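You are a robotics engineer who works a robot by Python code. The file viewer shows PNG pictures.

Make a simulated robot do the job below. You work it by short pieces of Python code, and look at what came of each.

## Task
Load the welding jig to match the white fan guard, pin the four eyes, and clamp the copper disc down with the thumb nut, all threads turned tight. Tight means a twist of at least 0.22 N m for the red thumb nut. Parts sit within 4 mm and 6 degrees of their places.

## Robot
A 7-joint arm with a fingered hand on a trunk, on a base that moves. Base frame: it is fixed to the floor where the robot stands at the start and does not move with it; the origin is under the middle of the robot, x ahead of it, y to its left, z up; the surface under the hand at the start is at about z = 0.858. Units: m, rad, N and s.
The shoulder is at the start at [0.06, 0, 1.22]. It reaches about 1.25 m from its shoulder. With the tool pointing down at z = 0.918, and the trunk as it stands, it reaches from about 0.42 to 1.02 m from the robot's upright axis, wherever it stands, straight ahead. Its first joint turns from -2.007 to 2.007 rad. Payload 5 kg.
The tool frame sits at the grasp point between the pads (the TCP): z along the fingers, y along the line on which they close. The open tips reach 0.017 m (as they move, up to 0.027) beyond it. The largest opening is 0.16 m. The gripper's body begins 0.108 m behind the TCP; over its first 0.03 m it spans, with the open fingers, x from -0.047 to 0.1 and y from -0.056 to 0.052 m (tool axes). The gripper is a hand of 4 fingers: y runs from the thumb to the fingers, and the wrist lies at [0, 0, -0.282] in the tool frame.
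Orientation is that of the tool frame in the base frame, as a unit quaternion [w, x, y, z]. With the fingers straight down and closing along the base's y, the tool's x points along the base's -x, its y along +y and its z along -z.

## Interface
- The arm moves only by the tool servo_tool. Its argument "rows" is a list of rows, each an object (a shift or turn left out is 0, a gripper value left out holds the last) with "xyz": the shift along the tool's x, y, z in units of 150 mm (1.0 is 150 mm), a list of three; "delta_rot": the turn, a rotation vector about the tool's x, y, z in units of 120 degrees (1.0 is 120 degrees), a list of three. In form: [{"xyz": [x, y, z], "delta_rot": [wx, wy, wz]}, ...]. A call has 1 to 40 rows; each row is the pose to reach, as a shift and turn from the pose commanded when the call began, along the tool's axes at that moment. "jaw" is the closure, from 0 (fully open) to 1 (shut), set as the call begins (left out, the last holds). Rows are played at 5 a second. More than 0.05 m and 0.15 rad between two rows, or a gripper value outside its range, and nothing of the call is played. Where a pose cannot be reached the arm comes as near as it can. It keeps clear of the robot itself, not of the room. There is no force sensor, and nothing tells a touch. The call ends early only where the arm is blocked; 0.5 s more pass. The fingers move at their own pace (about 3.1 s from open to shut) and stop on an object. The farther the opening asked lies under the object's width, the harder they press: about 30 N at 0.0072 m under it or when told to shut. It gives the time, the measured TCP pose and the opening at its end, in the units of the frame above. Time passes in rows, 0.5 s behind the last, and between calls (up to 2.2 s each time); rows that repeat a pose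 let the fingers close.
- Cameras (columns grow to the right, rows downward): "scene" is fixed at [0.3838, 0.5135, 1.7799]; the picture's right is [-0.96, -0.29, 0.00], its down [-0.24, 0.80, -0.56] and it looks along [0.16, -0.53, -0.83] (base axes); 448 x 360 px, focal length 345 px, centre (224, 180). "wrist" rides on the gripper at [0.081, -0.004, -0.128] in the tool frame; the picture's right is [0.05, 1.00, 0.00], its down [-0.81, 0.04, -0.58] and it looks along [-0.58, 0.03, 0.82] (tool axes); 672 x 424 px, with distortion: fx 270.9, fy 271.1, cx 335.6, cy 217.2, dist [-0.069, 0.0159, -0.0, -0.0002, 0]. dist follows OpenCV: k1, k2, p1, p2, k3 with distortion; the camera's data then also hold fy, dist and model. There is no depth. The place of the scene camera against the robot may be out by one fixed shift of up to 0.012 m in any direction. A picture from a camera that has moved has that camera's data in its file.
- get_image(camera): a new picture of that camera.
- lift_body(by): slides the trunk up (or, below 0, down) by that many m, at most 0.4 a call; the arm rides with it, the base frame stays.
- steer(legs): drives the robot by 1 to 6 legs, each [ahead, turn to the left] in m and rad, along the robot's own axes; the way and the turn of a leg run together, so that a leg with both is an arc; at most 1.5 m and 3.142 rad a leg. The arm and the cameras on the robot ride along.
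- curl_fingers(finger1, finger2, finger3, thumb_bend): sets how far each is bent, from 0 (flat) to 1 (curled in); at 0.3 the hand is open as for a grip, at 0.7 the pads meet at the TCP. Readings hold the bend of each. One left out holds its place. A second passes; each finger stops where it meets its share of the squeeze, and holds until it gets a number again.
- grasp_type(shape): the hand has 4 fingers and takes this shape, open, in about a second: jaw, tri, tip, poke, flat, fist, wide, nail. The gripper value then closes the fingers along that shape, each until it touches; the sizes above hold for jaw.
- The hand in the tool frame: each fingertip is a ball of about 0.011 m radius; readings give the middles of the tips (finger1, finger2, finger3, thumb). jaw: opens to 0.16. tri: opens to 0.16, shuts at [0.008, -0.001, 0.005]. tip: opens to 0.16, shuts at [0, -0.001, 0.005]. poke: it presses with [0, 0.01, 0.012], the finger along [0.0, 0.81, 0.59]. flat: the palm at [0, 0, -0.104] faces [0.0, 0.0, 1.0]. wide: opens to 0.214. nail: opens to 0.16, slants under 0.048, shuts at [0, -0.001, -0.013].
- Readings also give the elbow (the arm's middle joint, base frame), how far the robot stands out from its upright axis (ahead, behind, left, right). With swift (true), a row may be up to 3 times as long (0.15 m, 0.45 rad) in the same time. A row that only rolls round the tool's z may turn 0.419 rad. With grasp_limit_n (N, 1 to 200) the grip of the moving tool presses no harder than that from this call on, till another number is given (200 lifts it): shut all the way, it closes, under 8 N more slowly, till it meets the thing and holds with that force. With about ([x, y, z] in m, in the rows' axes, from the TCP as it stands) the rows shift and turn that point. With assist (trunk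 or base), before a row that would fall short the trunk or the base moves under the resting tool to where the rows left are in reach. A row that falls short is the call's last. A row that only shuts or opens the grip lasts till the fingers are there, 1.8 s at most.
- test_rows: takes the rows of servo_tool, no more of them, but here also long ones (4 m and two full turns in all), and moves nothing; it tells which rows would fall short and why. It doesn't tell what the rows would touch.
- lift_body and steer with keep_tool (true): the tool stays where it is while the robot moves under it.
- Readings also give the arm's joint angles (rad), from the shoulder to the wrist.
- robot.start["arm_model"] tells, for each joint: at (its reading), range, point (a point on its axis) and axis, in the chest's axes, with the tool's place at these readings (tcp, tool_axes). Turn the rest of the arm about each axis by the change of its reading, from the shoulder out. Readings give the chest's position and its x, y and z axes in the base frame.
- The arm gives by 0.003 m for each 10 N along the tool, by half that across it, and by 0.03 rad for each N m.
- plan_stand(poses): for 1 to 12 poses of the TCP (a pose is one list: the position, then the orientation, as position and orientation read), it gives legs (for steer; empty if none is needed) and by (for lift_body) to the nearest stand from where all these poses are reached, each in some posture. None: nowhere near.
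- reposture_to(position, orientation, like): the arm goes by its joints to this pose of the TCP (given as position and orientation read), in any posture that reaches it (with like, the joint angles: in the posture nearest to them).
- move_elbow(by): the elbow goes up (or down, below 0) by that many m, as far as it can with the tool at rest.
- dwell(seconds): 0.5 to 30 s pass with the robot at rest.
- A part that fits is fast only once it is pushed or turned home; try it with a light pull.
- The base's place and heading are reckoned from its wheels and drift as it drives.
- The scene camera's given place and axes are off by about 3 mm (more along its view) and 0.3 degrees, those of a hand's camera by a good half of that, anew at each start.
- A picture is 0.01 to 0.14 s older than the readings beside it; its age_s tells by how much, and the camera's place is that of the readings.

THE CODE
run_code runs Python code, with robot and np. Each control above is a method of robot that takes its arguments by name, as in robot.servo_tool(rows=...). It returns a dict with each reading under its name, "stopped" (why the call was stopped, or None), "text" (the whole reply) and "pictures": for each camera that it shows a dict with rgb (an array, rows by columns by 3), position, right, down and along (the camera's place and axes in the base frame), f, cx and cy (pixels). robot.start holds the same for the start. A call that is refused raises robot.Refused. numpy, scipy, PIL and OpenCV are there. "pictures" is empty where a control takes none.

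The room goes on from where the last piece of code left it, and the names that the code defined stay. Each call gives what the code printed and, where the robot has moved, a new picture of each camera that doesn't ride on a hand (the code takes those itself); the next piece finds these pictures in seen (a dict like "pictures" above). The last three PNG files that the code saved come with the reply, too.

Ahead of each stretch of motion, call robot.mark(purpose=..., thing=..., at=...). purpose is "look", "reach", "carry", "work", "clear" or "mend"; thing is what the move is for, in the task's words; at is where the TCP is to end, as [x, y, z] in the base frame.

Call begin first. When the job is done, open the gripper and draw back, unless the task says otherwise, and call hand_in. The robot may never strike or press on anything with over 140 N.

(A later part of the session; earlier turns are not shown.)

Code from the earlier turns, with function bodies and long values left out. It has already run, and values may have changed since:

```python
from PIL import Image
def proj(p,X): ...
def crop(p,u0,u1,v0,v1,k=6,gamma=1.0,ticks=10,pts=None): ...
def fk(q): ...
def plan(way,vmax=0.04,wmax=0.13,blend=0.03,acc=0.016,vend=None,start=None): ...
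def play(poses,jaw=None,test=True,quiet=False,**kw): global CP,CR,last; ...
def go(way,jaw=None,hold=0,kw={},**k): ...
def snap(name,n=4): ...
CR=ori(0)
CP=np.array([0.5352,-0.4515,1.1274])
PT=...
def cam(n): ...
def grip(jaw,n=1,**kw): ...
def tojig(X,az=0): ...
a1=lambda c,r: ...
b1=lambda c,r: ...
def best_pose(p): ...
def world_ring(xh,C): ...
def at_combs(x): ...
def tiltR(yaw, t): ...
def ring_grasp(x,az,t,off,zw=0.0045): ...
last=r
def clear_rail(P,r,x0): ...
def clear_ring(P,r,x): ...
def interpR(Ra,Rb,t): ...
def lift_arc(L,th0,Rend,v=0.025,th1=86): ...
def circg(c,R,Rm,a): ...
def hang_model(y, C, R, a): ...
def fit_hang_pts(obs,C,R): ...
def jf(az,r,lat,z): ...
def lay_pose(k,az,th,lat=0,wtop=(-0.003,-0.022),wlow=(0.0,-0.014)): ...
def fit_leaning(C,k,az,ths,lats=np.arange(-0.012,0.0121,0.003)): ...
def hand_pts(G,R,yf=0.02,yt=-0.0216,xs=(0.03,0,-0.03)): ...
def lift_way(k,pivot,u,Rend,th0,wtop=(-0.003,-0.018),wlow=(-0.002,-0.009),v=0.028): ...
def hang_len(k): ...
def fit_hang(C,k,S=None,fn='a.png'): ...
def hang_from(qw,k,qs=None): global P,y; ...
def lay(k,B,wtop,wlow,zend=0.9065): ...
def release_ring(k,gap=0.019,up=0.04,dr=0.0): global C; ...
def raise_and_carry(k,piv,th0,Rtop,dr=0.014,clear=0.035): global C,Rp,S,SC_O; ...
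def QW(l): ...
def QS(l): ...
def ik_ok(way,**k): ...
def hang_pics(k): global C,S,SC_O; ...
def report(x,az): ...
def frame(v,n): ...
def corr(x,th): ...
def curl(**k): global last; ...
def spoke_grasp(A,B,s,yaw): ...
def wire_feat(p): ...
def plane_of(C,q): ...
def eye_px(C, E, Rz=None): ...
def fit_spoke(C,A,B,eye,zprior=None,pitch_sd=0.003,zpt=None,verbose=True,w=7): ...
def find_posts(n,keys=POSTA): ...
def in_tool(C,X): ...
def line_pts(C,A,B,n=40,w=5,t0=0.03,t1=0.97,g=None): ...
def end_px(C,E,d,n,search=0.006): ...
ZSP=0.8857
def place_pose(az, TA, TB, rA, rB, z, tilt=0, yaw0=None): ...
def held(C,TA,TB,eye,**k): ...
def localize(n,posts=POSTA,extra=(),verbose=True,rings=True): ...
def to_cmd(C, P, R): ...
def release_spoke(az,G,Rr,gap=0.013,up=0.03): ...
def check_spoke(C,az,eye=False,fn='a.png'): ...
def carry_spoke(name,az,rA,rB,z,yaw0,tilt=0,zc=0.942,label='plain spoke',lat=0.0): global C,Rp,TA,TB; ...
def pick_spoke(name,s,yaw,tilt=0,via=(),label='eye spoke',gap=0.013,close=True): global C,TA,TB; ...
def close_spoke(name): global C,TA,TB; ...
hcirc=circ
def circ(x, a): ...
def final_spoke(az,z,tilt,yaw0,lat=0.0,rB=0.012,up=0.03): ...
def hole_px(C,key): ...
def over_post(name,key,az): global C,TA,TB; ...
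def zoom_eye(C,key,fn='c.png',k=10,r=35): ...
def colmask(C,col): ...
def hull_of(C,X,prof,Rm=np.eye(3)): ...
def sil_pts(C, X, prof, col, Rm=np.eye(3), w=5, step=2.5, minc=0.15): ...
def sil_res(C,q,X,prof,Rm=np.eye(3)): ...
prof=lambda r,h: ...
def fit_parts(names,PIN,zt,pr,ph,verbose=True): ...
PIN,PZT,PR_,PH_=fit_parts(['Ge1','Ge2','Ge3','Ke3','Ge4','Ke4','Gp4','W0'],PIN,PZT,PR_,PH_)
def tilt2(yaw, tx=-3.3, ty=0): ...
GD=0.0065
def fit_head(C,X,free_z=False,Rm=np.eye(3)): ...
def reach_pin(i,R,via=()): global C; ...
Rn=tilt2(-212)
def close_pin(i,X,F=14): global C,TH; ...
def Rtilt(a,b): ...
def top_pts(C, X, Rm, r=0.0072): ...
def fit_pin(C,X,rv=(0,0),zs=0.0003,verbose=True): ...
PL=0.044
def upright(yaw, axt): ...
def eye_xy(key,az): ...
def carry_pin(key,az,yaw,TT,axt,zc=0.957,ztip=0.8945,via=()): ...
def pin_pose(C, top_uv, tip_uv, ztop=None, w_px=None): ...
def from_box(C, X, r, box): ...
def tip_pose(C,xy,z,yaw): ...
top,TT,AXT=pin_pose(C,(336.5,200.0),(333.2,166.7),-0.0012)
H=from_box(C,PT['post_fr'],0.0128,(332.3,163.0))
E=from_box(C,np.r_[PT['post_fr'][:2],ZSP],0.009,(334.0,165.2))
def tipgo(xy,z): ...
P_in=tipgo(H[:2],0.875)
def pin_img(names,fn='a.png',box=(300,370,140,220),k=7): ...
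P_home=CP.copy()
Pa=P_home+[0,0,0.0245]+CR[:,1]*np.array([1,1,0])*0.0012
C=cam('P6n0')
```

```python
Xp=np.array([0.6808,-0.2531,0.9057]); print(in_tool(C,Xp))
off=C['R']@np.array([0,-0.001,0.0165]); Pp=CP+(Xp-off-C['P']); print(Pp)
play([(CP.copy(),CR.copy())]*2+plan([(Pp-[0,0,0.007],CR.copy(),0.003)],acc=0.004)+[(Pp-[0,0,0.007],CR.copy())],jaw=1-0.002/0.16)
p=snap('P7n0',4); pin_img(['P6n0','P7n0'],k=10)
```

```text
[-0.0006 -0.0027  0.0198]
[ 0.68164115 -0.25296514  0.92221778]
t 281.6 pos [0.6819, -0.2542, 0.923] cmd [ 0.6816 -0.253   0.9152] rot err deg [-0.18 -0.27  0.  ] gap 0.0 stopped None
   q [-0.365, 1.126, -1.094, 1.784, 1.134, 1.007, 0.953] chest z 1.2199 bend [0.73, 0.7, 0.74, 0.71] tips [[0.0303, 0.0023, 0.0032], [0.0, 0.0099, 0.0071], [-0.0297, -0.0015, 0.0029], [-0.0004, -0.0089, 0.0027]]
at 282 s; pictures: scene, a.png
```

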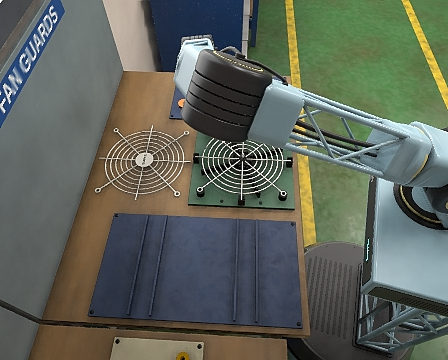

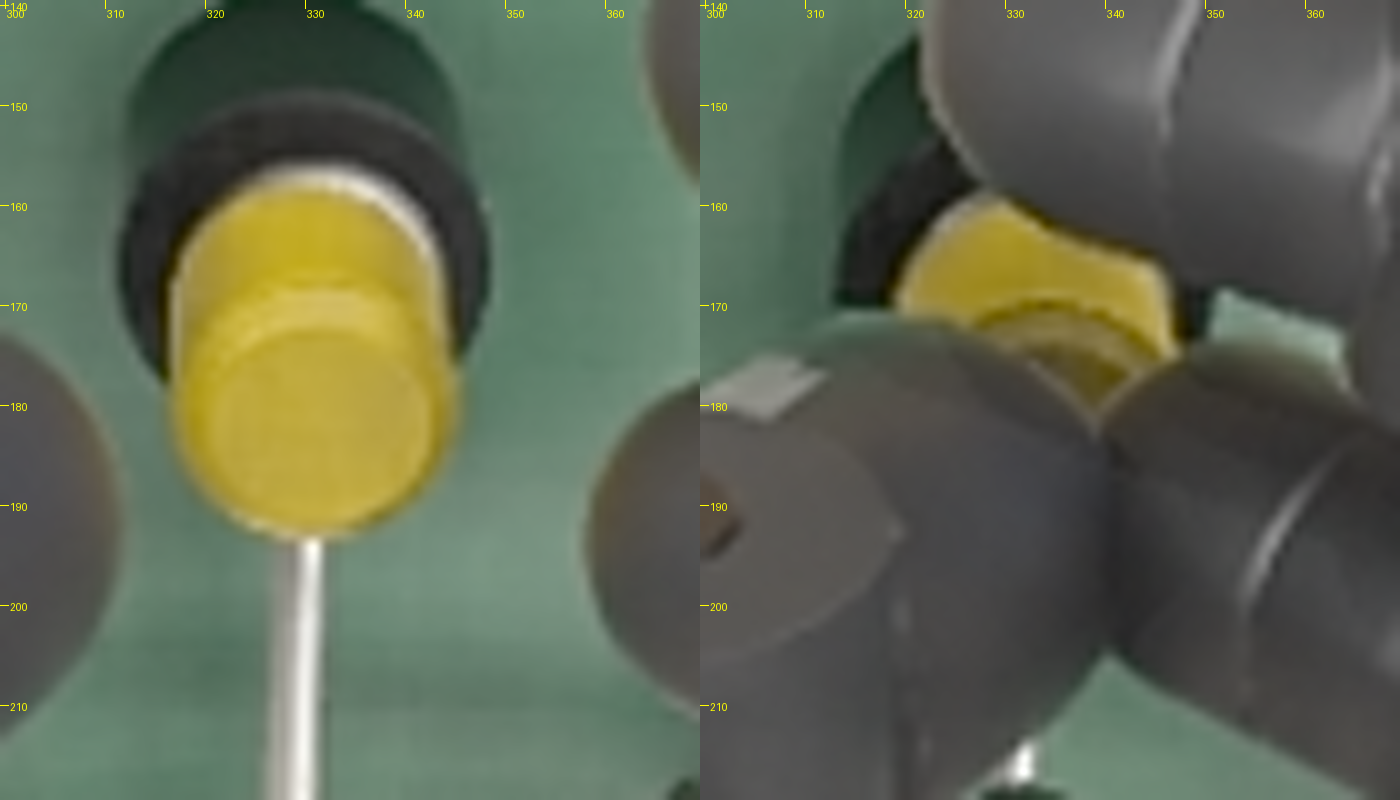

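```python
Pg=Pp+[0,0,-0.0178]
go([(Pp+[0,0,0.002],CR.copy(),0.006)],acc=0.006)
play([(CP.copy(),CR.copy())]*2+plan([(Pg,CR.copy(),0.012)],acc=0.008),jaw=1-0.027/0.16)
grip(1-0.011/0.16,n=2,grasp_limit_n=10)
p=snap('P8n0',4)
go([(CP+[0,0,0.003],CR.copy(),0.003)],acc=0.004,hold=1)
p=snap('P9n0',4); pin_img(['P8n0','P9n0'],k=10)
```

```text
t 282.7 pos [0.6809, -0.2535, 0.9253] cmd [ 0.6816 -0.253   0.9242] rot err deg [ 0.11 -0.12 -0.  ] gap 0.0 stopped None
   q [-0.367, 1.121, -1.096, 1.784, 1.127, 1.011, 0.956] chest z 1.22 bend [0.72, 0.7, 0.73, 0.7] tips [[0.03, 0.0036, 0.005], [0.0011, 0.0095, 0.0081], [-0.03, 0.0015, 0.004], [-0.0004, -0.0089, 0.0027]]
t 285.0 pos [0.6826, -0.2526, 0.9047] cmd [ 0.6816 -0.253   0.9044] rot err deg [ 0.14 -0.01 -0.01] gap 0.027 stopped None
   q [-0.358, 1.15, -1.077, 1.78, 1.159, 0.995, 0.942] chest z 1.2202 bend [0.63, 0.63, 0.63, 0.63] tips [[0.03, 0.0244, 0.0061], [0.0004, 0.0242, 0.0058], [-0.0302, 0.0239, 0.0059], [0.0007, -0.0258, 0.0042]]
t 286.6 pos [0.6826, -0.2527, 0.905] cmd [ 0.6816 -0.253   0.9044] rot err deg [ 0.11 -0.12 -0.  ] gap 0.0152 stopped None
   q [-0.358, 1.15, -1.077, 1.78, 1.159, 0.995, 0.942] chest z 1.2202 bend [0.68, 0.66, 0.69, 0.67] tips [[0.0293, 0.0147, 0.0045], [-0.0001, 0.0187, 0.0066], [-0.0302, 0.0137, 0.005], [-0.0002, -0.0167, 0.0032]]
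t 287.3 pos [0.682, -0.2539, 0.9079] cmd [ 0.6816 -0.253   0.9074] rot err deg [ 0.11 -0.12 -0.  ] gap 0.0145 stopped None
   q [-0.36, 1.145, -1.08, 1.784, 1.155, 0.997, 0.942] chest z 1.2202 bend [0.69, 0.66, 0.7, 0.67] tips [[0.0293, 0.0147, 0.0045], [-0.0001, 0.0187, 0.0066], [-0.0295, 0.0125, 0.0045], [-0.0002, -0.0167, 0.0032]]
at 287 s; pictures: scene, a.png
```

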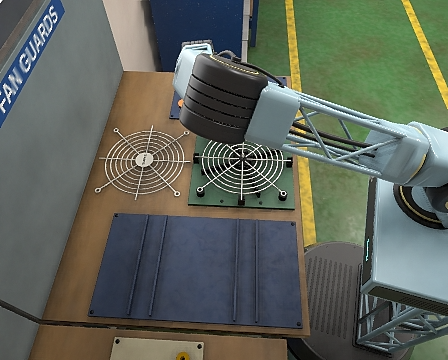

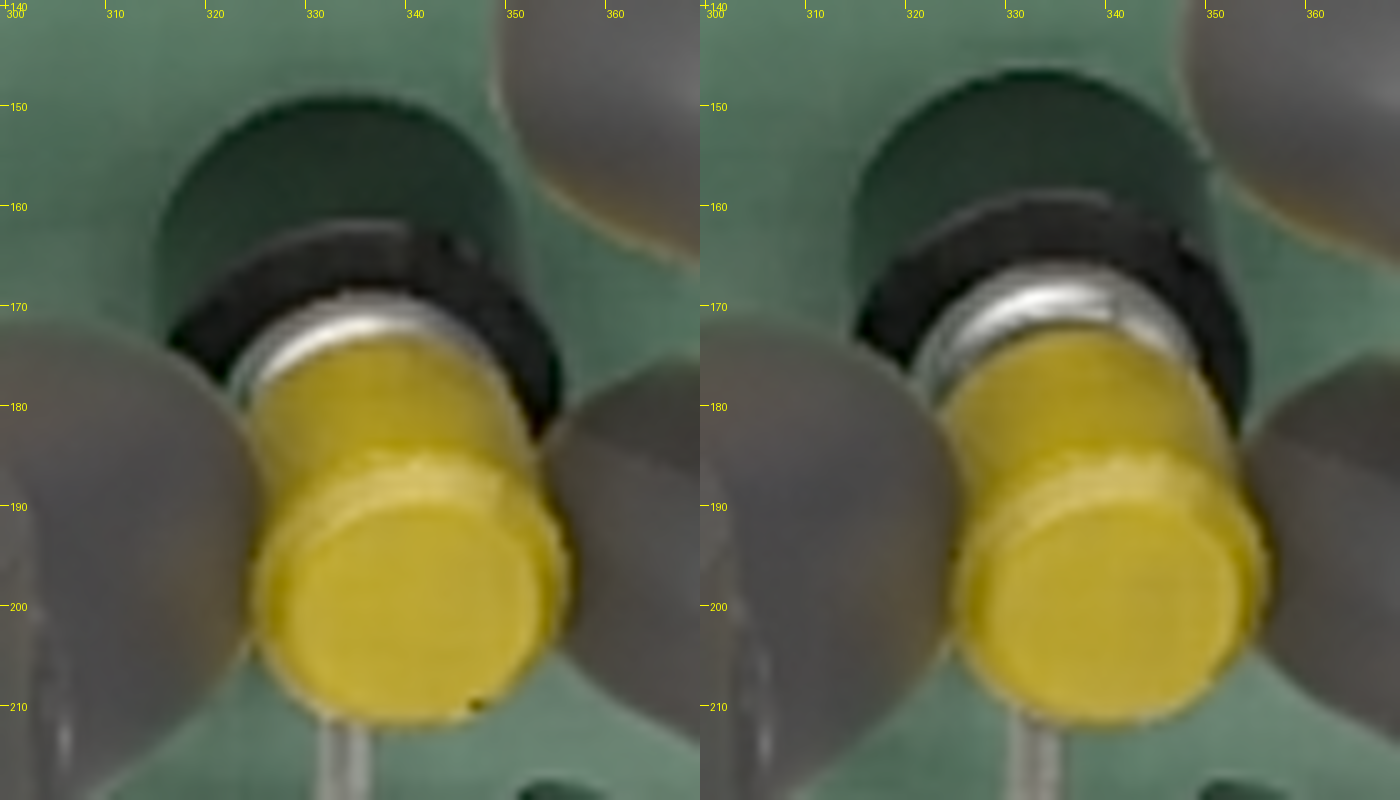

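```python
robot.mark(purpose='work',thing='yellow pin',at=(CP-[0,0,0.004]).tolist())
go([(CP-[0,0,0.004],CR.copy(),0.003)],acc=0.004)
GP=np.array([0,0.0,0.0054])
def leave_pin(up=0.03,gap=0.030):
    robot.mark(purpose='clear',thing='yellow pin',at=(CP+[0,0,up]).tolist())
    play([(CP.copy(),CR.copy())]*2+plan([(CP+[0,0,up],CR.copy(),0.016)],acc=0.009,vend=0.01),jaw=1-gap/0.16)
leave_pin(0.03)
p=snap('Qn0',3); pin_img(['P6n0','Qn0'],fn='c.png',box=(300,370,130,210),k=8)
PIN[1:]+=np.array([0.0011,-0.0003])
X=reach_pin(1,Rn)
```

```text
t 288.0 pos [0.6811, -0.2525, 0.9042] cmd [ 0.6816 -0.253   0.9034] rot err deg [ 0.11 -0.12 -0.  ] gap 0.0141 stopped None
   q [-0.358, 1.148, -1.075, 1.782, 1.157, 0.993, 0.942] chest z 1.2202 bend [0.69, 0.66, 0.7, 0.67] tips [[0.0301, 0.0145, 0.0045], [-0.0001, 0.0187, 0.0066], [-0.0295, 0.0125, 0.0045], [-0.0002, -0.0167, 0.0032]]
t 290.6 pos [0.6818, -0.2534, 0.9333] cmd [ 0.6816 -0.253   0.9334] rot err deg [ 0.11 -0.12 -0.  ] gap 0.0303 stopped None
   q [-0.37, 1.112, -1.101, 1.784, 1.117, 1.018, 0.962] chest z 1.2201 bend [0.63, 0.63, 0.63, 0.62] tips [[0.0307, 0.0256, 0.0062], [0.0001, 0.0247, 0.0062], [-0.0295, 0.0242, 0.0072], [0.0007, -0.0276, 0.0035]]
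t 293.3 pos [0.7793, -0.4586, 0.9009] cmd [ 0.7785 -0.4571  0.9009] rot err deg [ 0.09 -0.38 -0.15] gap 0.0303 stopped None
   q [0.073, 1.328, -1.061, 1.154, 1.07, 1.197, 1.065] chest z 1.2206 bend [0.63, 0.63, 0.63, 0.62] tips [[0.0307, 0.0256, 0.0062], [0.0001, 0.0247, 0.0062], [-0.0295, 0.0242, 0.0072], [0.0007, -0.0276, 0.0035]]
pin [ 0.7779 -0.4567  0.902 ] 58 0.09 grip point in tool [-0.0014 -0.0006  0.0054] true-cmd [ 0.4 -0.6  0. ]
at 293 s; pictures: scene, c.png, a.png
```

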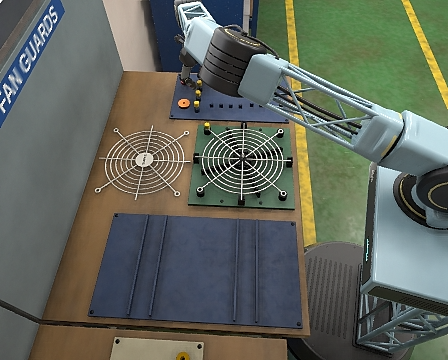

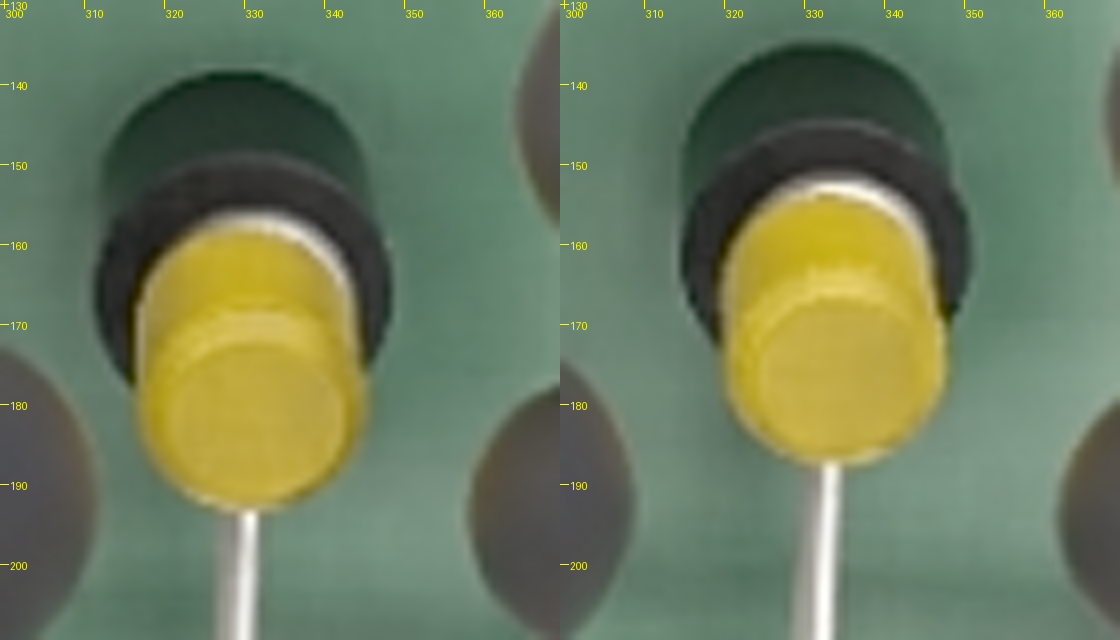

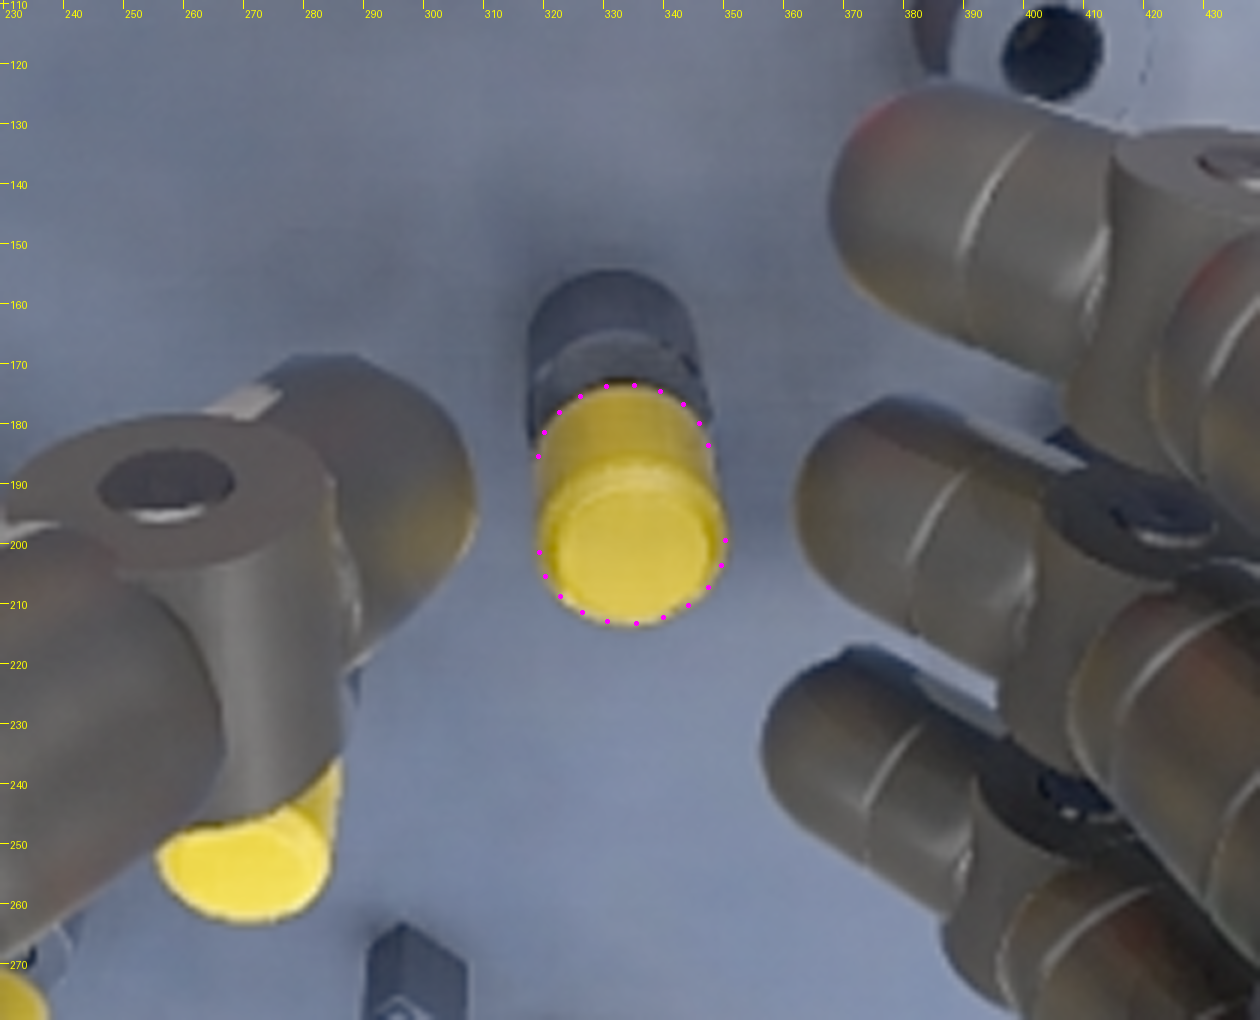

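```python
PIN[2:]-=np.array([0.0007,-0.0004])
X=close_pin(1,X,F=11)
AX0=np.array([-0.005,-0.05,0.9987]); TT0=np.array([-0.0004,0.0008,-0.0012])+PL*AX0
assert last['gap']>0.008 if 'gap' in last else True
carry_pin('post_nr',-135,-245,TT0,AX0,ztip=0.8925)
p=snap('Pn1',4); C=cam('Pn1')
crop(C,290,380,120,225,k=11,gamma=0.6,pts=np.vstack([proj(C,hcirc(PT['post_nr'],0.0128,16)),proj(C,C['P']+C['R']@TT0)])).save('a.png')
```

```text
t 293.8 pos [0.7775, -0.4566, 0.9001] cmd [ 0.7777 -0.4559  0.9008] rot err deg [-0.05 -0.46 -0.18] gap 0.0303 stopped None
   q [0.07, 1.326, -1.059, 1.161, 1.072, 1.194, 1.063] chest z 1.2206 bend [0.63, 0.63, 0.63, 0.62] tips [[0.0307, 0.0256, 0.0062], [0.0001, 0.0247, 0.0062], [-0.0295, 0.0242, 0.0072], [0.0007, -0.0276, 0.0035]]
t 295.4 pos [0.7774, -0.4567, 0.9] cmd [ 0.7777 -0.4559  0.9008] rot err deg [ 0.09 -0.38 -0.15] gap 0.0142 stopped None
   q [0.07, 1.326, -1.059, 1.161, 1.07, 1.194, 1.065] chest z 1.2206 bend [0.7, 0.66, 0.7, 0.66] tips [[0.03, 0.011, 0.0043], [-0.0005, 0.0181, 0.0062], [-0.0296, 0.0105, 0.0052], [0.0009, -0.018, 0.0035]]
pin [ 0.7759 -0.4577  0.902 ] 58 0.28 grip point in tool [-0.0006  0.0019  0.0051]
t 299.5 pos [0.4335, -0.3123, 0.9351] cmd [ 0.4335 -0.3115  0.9353] rot err deg [-0.13 -0.09  0.42] gap 0.0139 stopped None
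   q [-0.281, 1.018, -1.208, 2.255, 1.262, 0.934, 0.939] chest z 1.2186 bend [0.69, 0.67, 0.69, 0.66] tips [[0.0298, 0.0144, 0.0049], [0.0005, 0.0166, 0.0064], [-0.0296, 0.0126, 0.0047], [0.0002, -0.0206, 0.0043]]
at 300 s; pictures: scene, b.png, a.png
```

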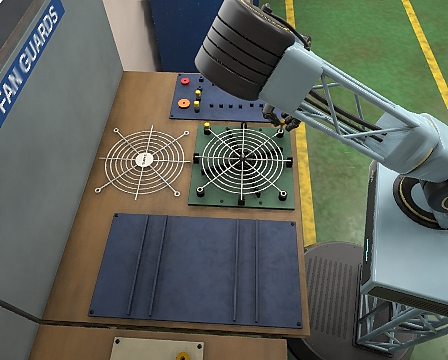

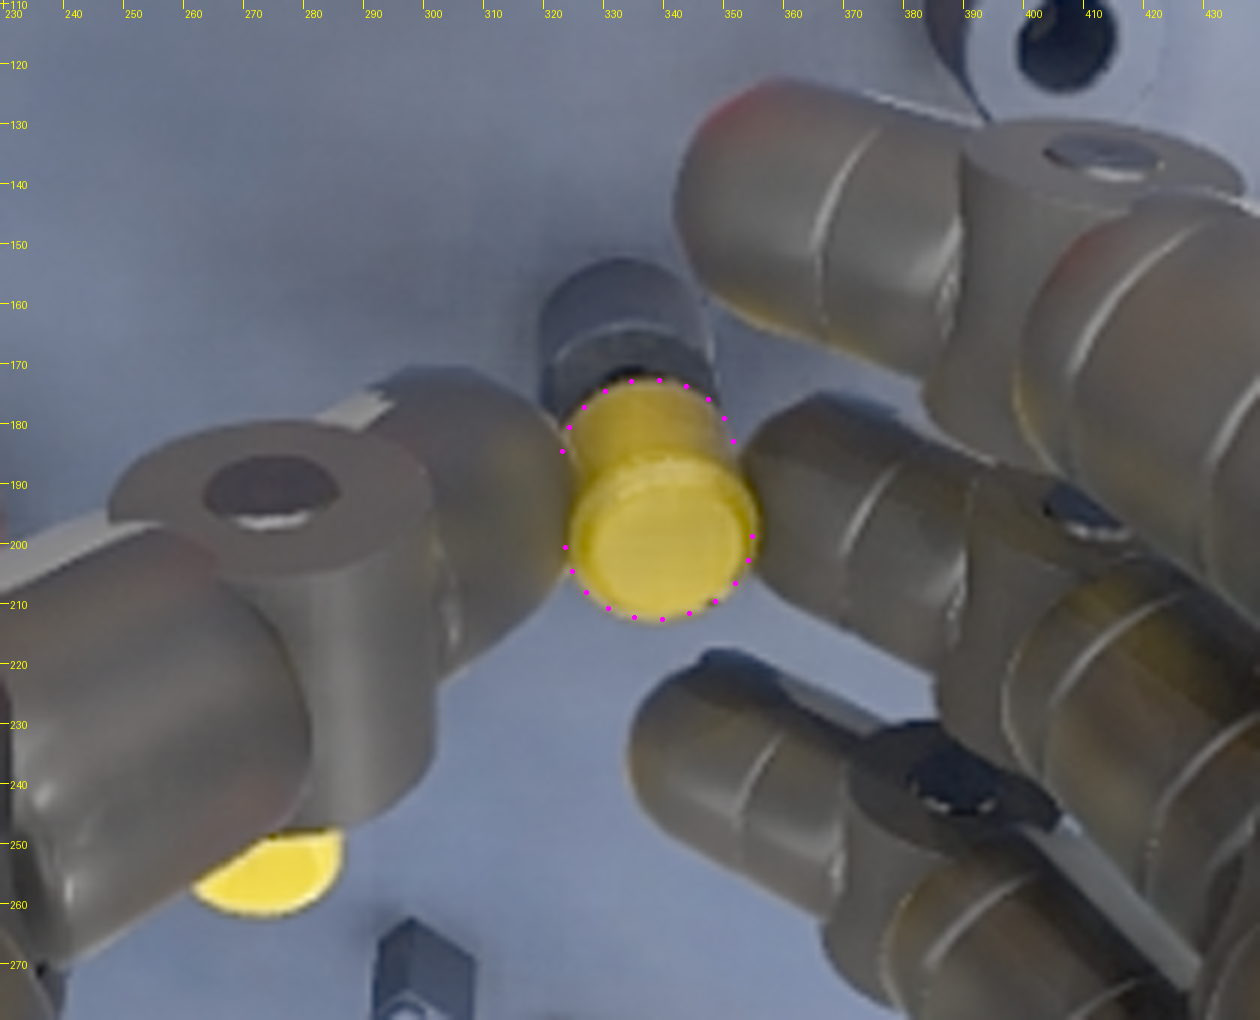

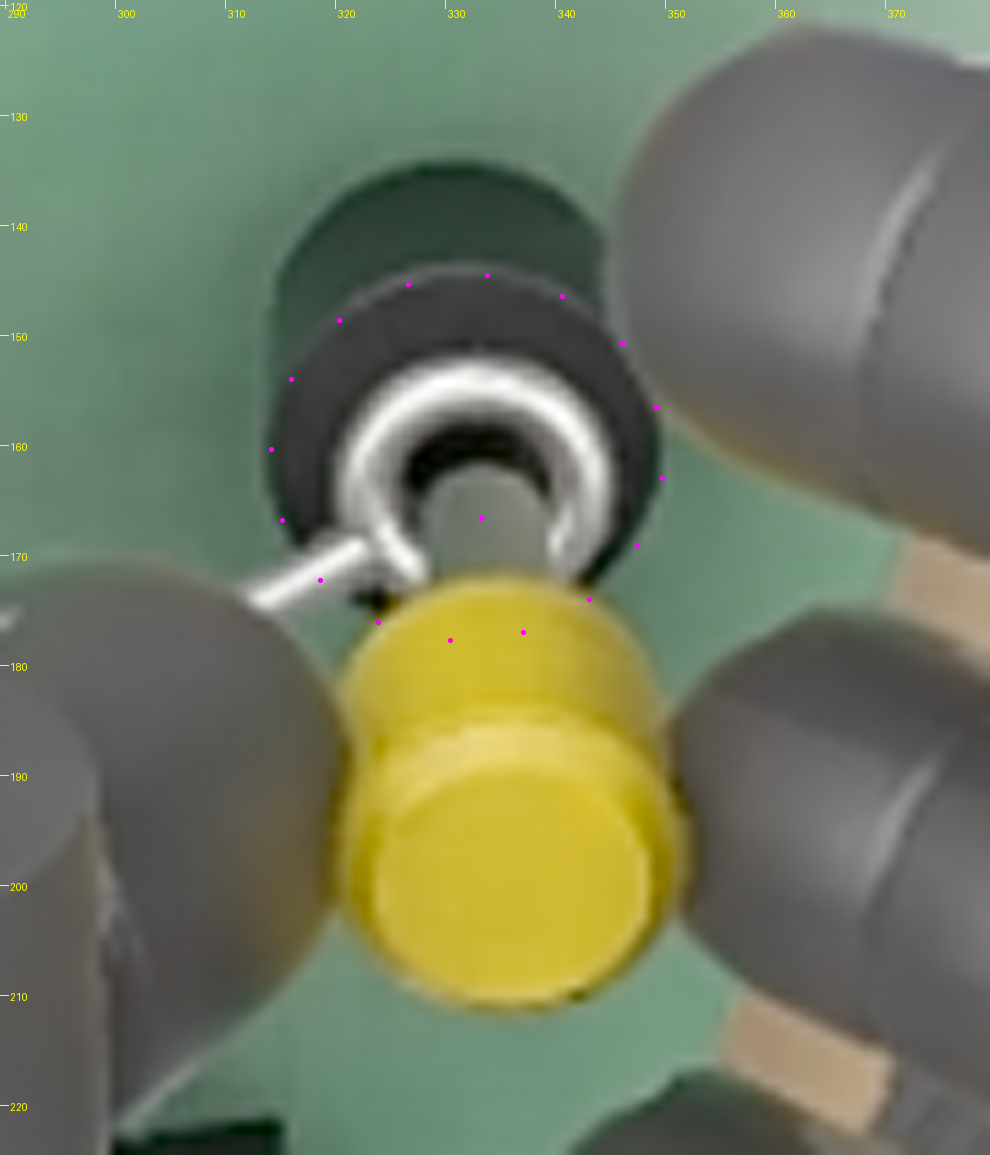

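```python
def insert_pin(i,key,az,top_uv,tip_uv,post_uv,eye_uv,ztop=-0.0012,zend=0.8602,do=True):
    global C,H,E,top,TT,AXT
    top,TT,AXT=pin_pose(C,top_uv,tip_uv,ztop)
    H=from_box(C,PT[key],0.0128,post_uv); E=from_box(C,np.r_[PT[key][:2],ZSP],0.009,eye_uv); Tn=C['P']+C['R']@TT
    lean=C['R']@AXT
    print('hole',tojig(H,az),'eye',tojig(E,az),'tip now',tojig(Tn,az),'lean deg',np.degrees(lean[:2]).round(1))
    if not do: return
    P0=CP.copy(); tg=lambda xy,z:P0+np.r_[xy,z]-Tn; M=(H[:2]+E[:2])/2; d=np.linalg.norm(H[:2]-E[:2]); 
    if d>0.0016: M=E[:2]+(H[:2]-E[:2])*0.0006/d
    end=tg(H[:2]+lean[:2]*0.022,zend)
    robot.mark(purpose='work',thing='yellow pin',at=end.tolist())
    go([(tg(M,0.8895),CR.copy(),0.004),(tg(M,0.8862),CR.copy(),0.003),(tg(H[:2],0.8842),CR.copy(),0.002),(tg(H[:2],0.881),CR.copy(),0.003),(end,CR.copy(),0.007)],acc=0.004,blend=0.001,hold=1)
    p=snap('In%d'%i,3); pin_img(['Pn%d'%i,'In%d'%i],k=10)
insert_pin(1,'post_nr',-135,(336.0,200.0),(333.4,166.7),(331.6,160.0),(332.6,164.0))
```

```text
hole [0.1801 0.0009 0.8832] eye [ 0.1798 -0.0009  0.8857] tip now [ 1.805e-01 -1.000e-04  8.923e-01] lean deg [-0.6 -0.3]
t 302.1 pos [0.433, -0.3138, 0.904] cmd [ 0.4343 -0.3117  0.9032] rot err deg [-0.13 -0.09  0.42] gap 0.0126 stopped None
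   q [-0.25, 1.059, -1.147, 2.25, 1.335, 0.908, 0.901] chest z 1.2203 bend [0.69, 0.66, 0.69, 0.66] tips [[0.0304, 0.0144, 0.0054], [-0.0001, 0.0173, 0.0066], [-0.0298, 0.0125, 0.0066], [0.0002, -0.0206, 0.0043]]
at 302 s; pictures: scene, a.png
```

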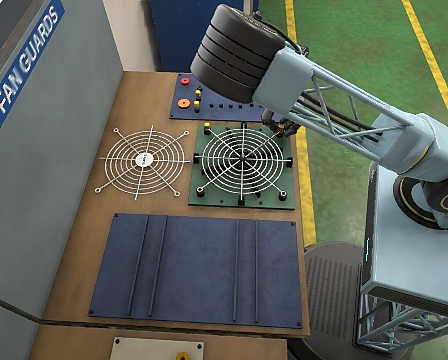

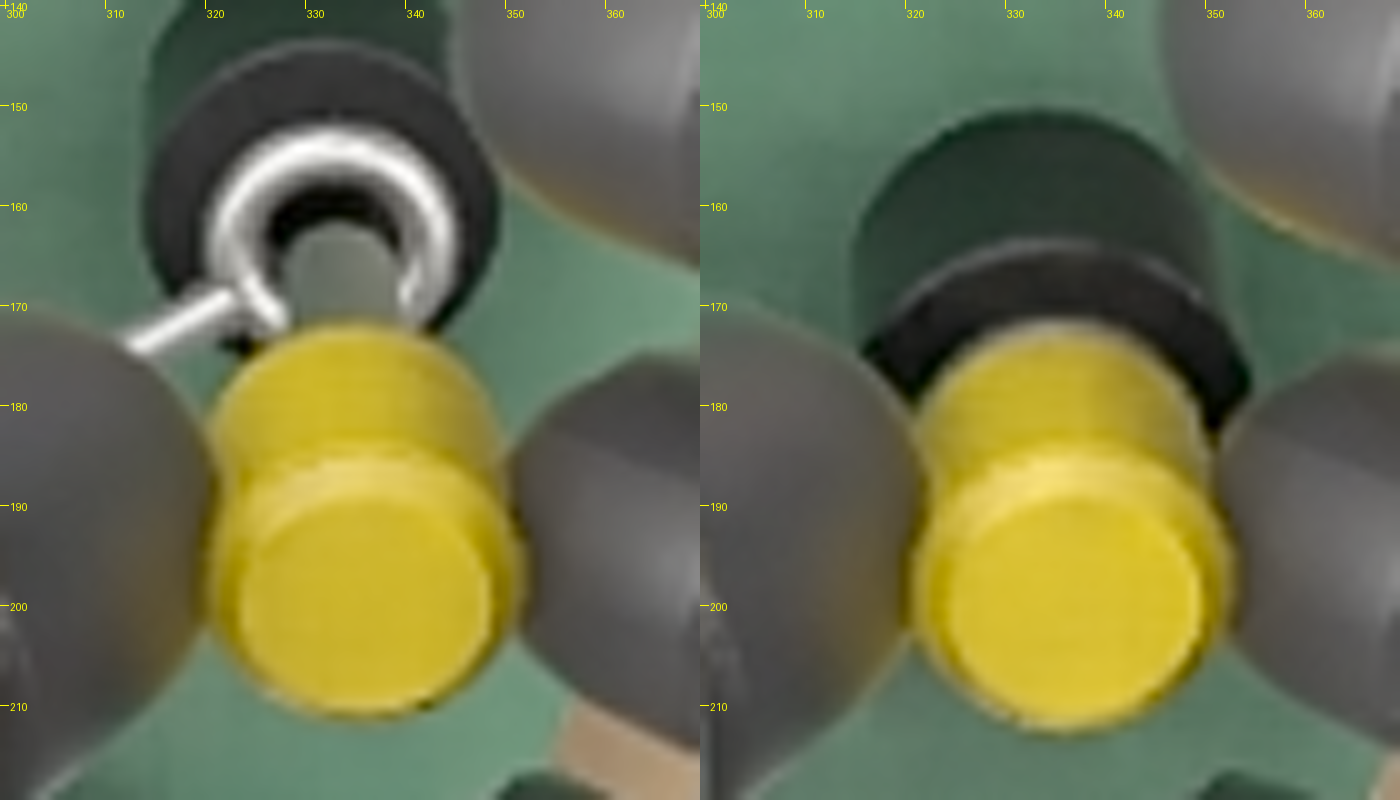

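```python
leave_pin(0.032)
p=snap('Qn1',3); pin_img(['Qn0','Qn1'],fn='c.png',box=(300,370,130,210),k=8)
Rt=tilt2(-212,-3.3,11)
X=reach_pin(2,Rt)
```

```text
t 304.6 pos [0.4334, -0.3128, 0.9355] cmd [ 0.4343 -0.3117  0.9352] rot err deg [-0.13 -0.09  0.42] gap 0.0301 stopped None
   q [-0.283, 1.021, -1.21, 2.253, 1.264, 0.935, 0.939] chest z 1.219 bend [0.63, 0.63, 0.63, 0.62] tips [[0.0294, 0.0249, 0.0064], [0.0, 0.0251, 0.0061], [-0.0295, 0.0245, 0.008], [0.0003, -0.0283, 0.0042]]
t 308.0 pos [0.767, -0.4038, 0.9004] cmd [ 0.7662 -0.4028  0.9008] rot err deg [ 0.   -0.12  0.2 ] gap 0.0304 stopped None
   q [0.061, 1.346, -1.038, 1.08, 0.962, 1.382, 1.159] chest z 1.2202 bend [0.63, 0.63, 0.63, 0.62] tips [[0.0294, 0.0249, 0.0064], [0.0, 0.0251, 0.0061], [-0.0295, 0.0245, 0.008], [0.0003, -0.0283, 0.0042]]
pin [ 0.7645 -0.4027  0.902 ] 60 0.19 grip point in tool [-0.0011  0.0005  0.005 ] true-cmd [ 0.4 -0.2 -0.7]
at 308 s; pictures: scene, c.png, a.png
```

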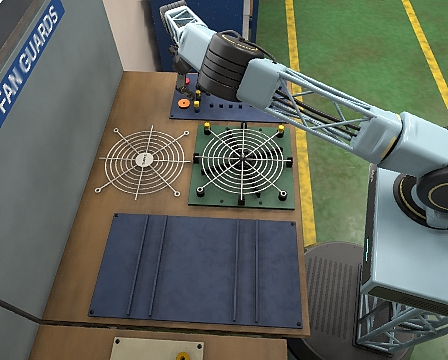

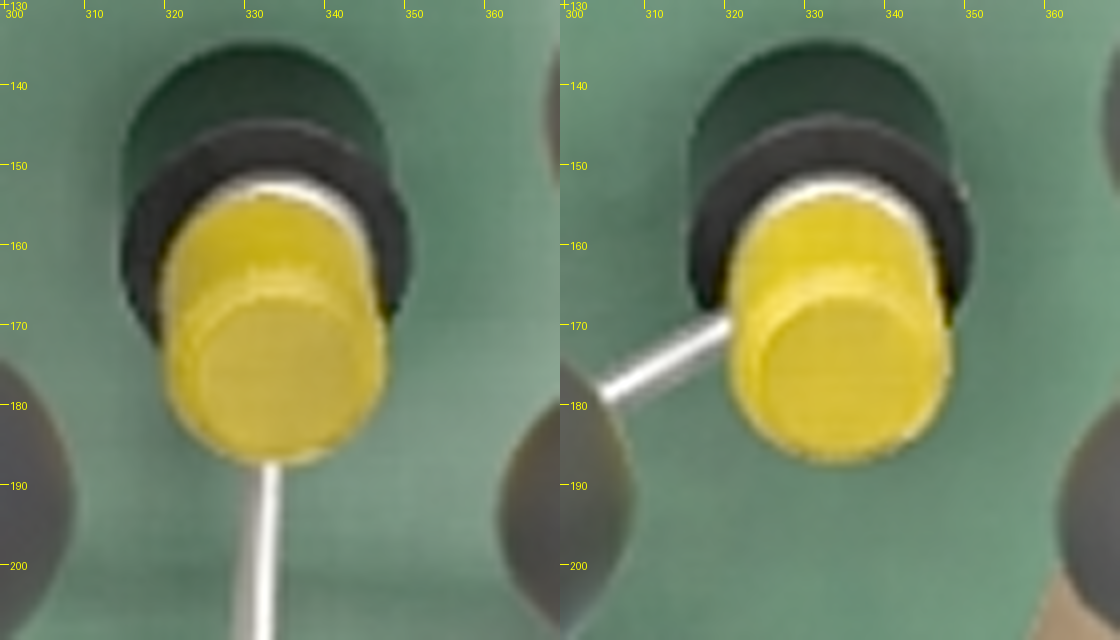

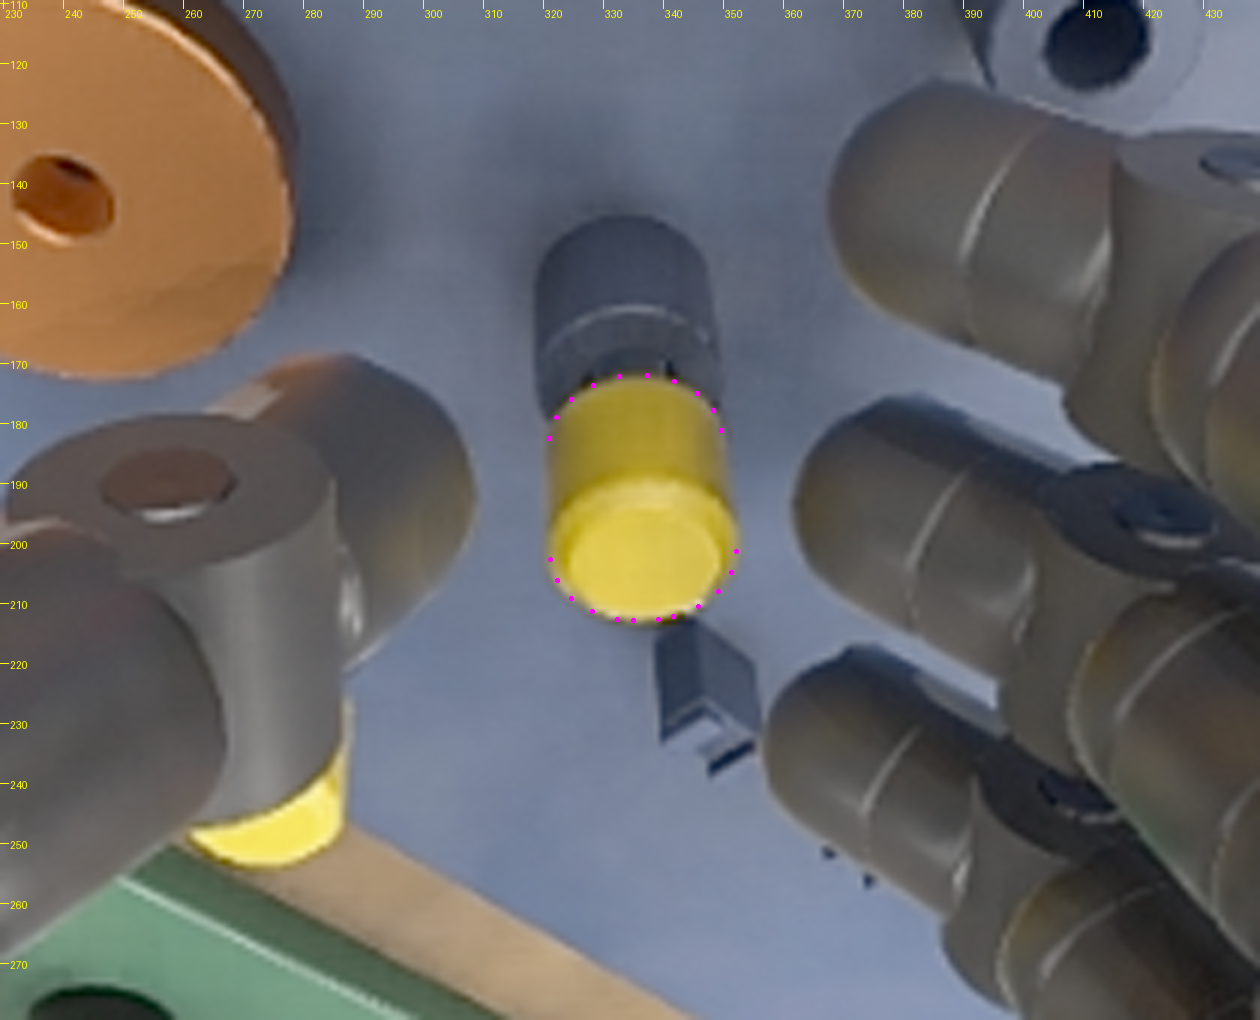

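```python
X=close_pin(2,X,F=11)
AX1=Rt.T@np.array([0,0,-1.]); TT1=np.array([-0.0003,0.0004,0.0053])+(PL-GD)*AX1; print(AX1,TT1)
carry_pin('post_nl',135,-212,TT1,AX1,zc=0.964,ztip=0.8925)
p=snap('Pn2',4); C=cam('Pn2')
crop(C,290,380,120,225,k=11,gamma=0.6,pts=np.vstack([proj(C,hcirc(PT['post_nl'],0.0128,16)),proj(C,C['P']+C['R']@TT1)])).save('a.png')
```

```text
t 308.6 pos [0.7644, -0.4028, 0.9013] cmd [ 0.765  -0.4027  0.901 ] rot err deg [ 0.   -0.12  0.2 ] gap 0.0304 stopped None
   q [0.058, 1.34, -1.04, 1.089, 0.962, 1.379, 1.155] chest z 1.2202 bend [0.63, 0.63, 0.63, 0.62] tips [[0.0294, 0.0249, 0.0064], [0.0, 0.0251, 0.0061], [-0.0295, 0.0245, 0.008], [0.0003, -0.0283, 0.0042]]
t 310.2 pos [0.7644, -0.4033, 0.9008] cmd [ 0.765  -0.4027  0.901 ] rot err deg [-0.12 -0.08  0.07] gap 0.0135 stopped None
   q [0.058, 1.342, -1.04, 1.087, 0.962, 1.381, 1.157] chest z 1.2202 bend [0.7, 0.66, 0.7, 0.67] tips [[0.0303, 0.011, 0.005], [0.0001, 0.0203, 0.0067], [-0.0306, 0.0101, 0.0048], [0.0001, -0.0176, 0.0035]]
pin [ 0.7626 -0.4041  0.902 ] 51 0.21 grip point in tool [-0.0001  0.0018  0.0059]
[ 0.190809   -0.05650641  0.97999947] [ 0.00685534 -0.00171899  0.04204998]
t 315.1 pos [0.3763, -0.0635, 0.9344] cmd [ 0.3765 -0.064   0.9351] rot err deg [-0.13  0.04 -0.08] gap 0.0107 stopped None
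   q [-0.792, 0.876, -1.166, 2.517, 1.143, 0.883, 0.794] chest z 1.2204 bend [0.69, 0.66, 0.68, 0.67] tips [[0.0305, 0.0137, 0.006], [-0.0006, 0.018, 0.0073], [-0.0302, 0.0146, 0.0063], [-0.0002, -0.0195, 0.0048]]
at 315 s; pictures: scene, b.png, a.png
```

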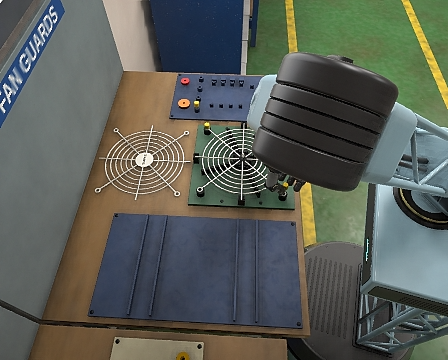

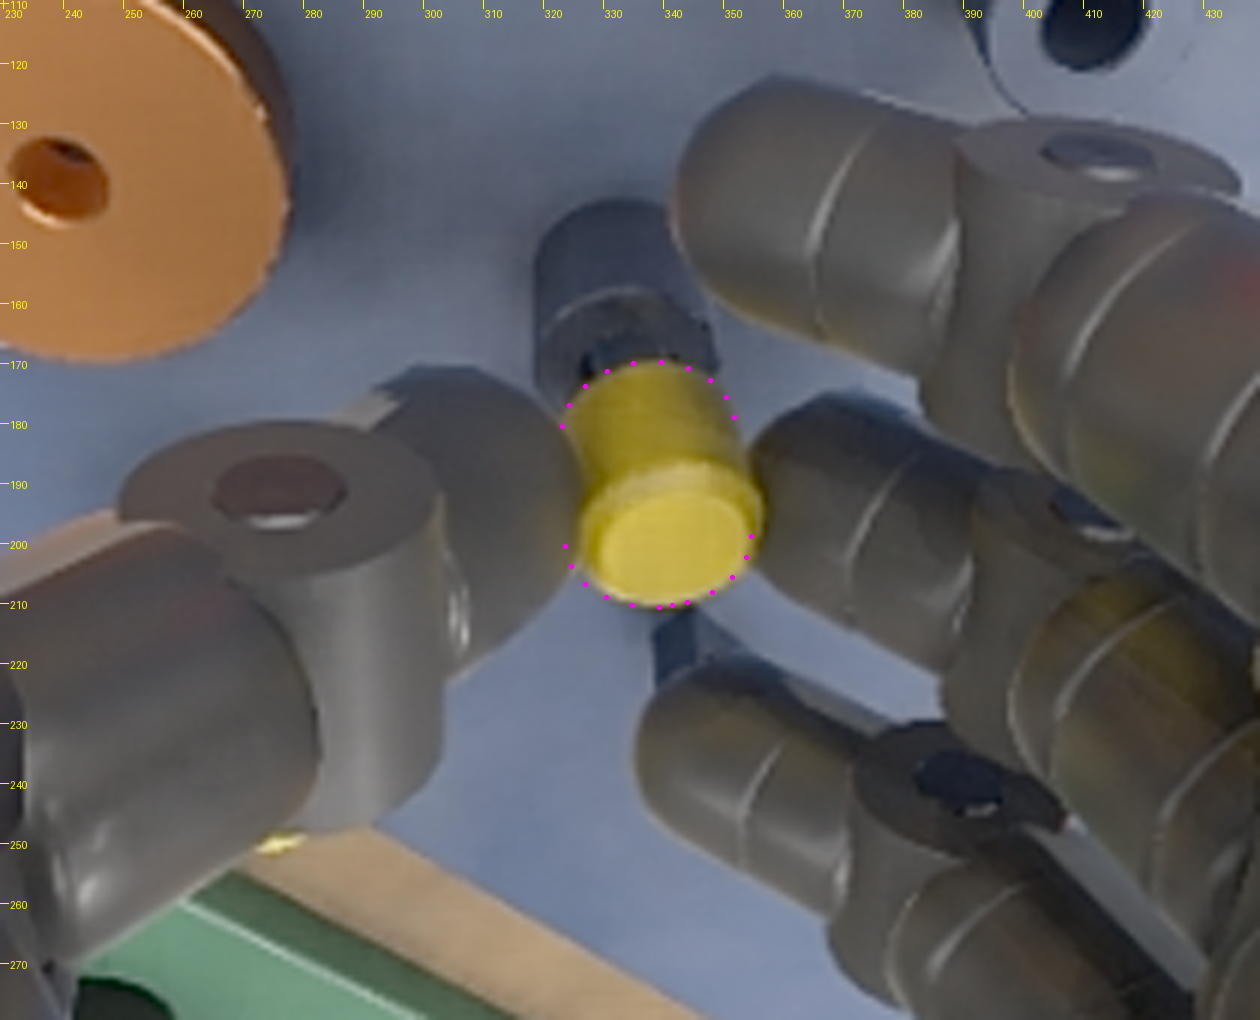

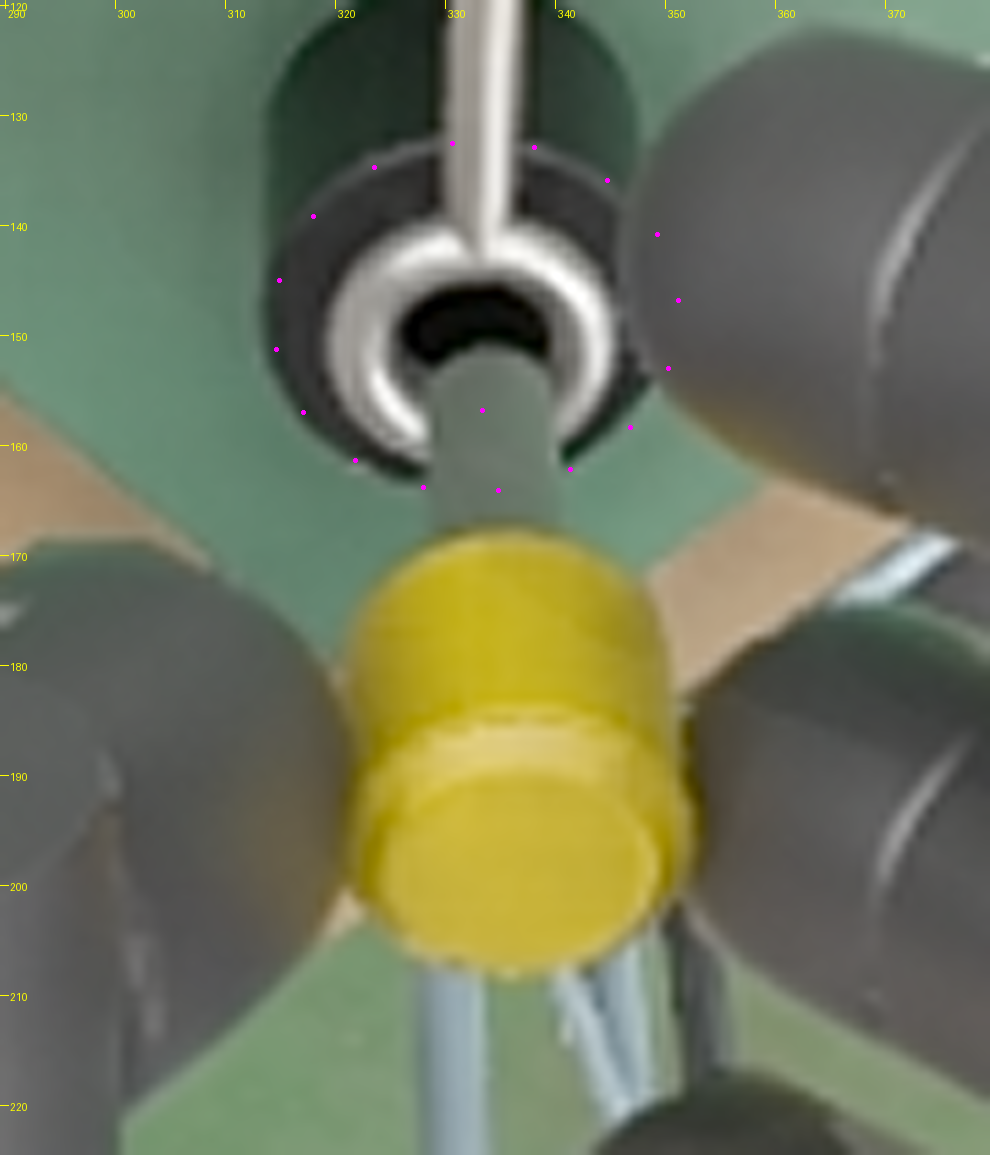

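```python
insert_pin(2,'post_nl',135,(336.8,198.7),(334.1,155.3),(331.7,147.5),(332.3,150.8),ztop=0.0005,do=False)
print(top,TT)
insert_pin(2,'post_nl',135,(336.8,198.7),(334.1,155.3),(331.7,147.5),(332.3,150.8),ztop=0.0005)
```

```text
hole [ 1.793e-01 -8.000e-04  8.832e-01] eye [ 1.800e-01 -5.000e-04  8.857e-01] tip now [1.800e-01 5.000e-04 8.907e-01] lean deg [-1.1 -0.3]
[-0.00050495  0.00071891  0.0005    ] [ 0.00728554 -0.00122682  0.0437611 ]
hole [ 1.793e-01 -8.000e-04  8.832e-01] eye [ 1.800e-01 -5.000e-04  8.857e-01] tip now [1.800e-01 5.000e-04 8.907e-01] lean deg [-1.1 -0.3]
t 317.1 pos [0.3773, -0.0643, 0.9046] cmd [ 0.3774 -0.0633  0.9046] rot err deg [-0.1   0.15 -0.08] gap 0.0106 stopped None
   q [-0.737, 0.916, -1.075, 2.512, 1.232, 0.846, 0.74] chest z 1.2204 bend [0.69, 0.66, 0.68, 0.67] tips [[0.0305, 0.0137, 0.006], [-0.0006, 0.018, 0.0073], [-0.0302, 0.0146, 0.0063], [-0.0002, -0.0195, 0.0048]]
at 317 s; pictures: scene, a.png
```

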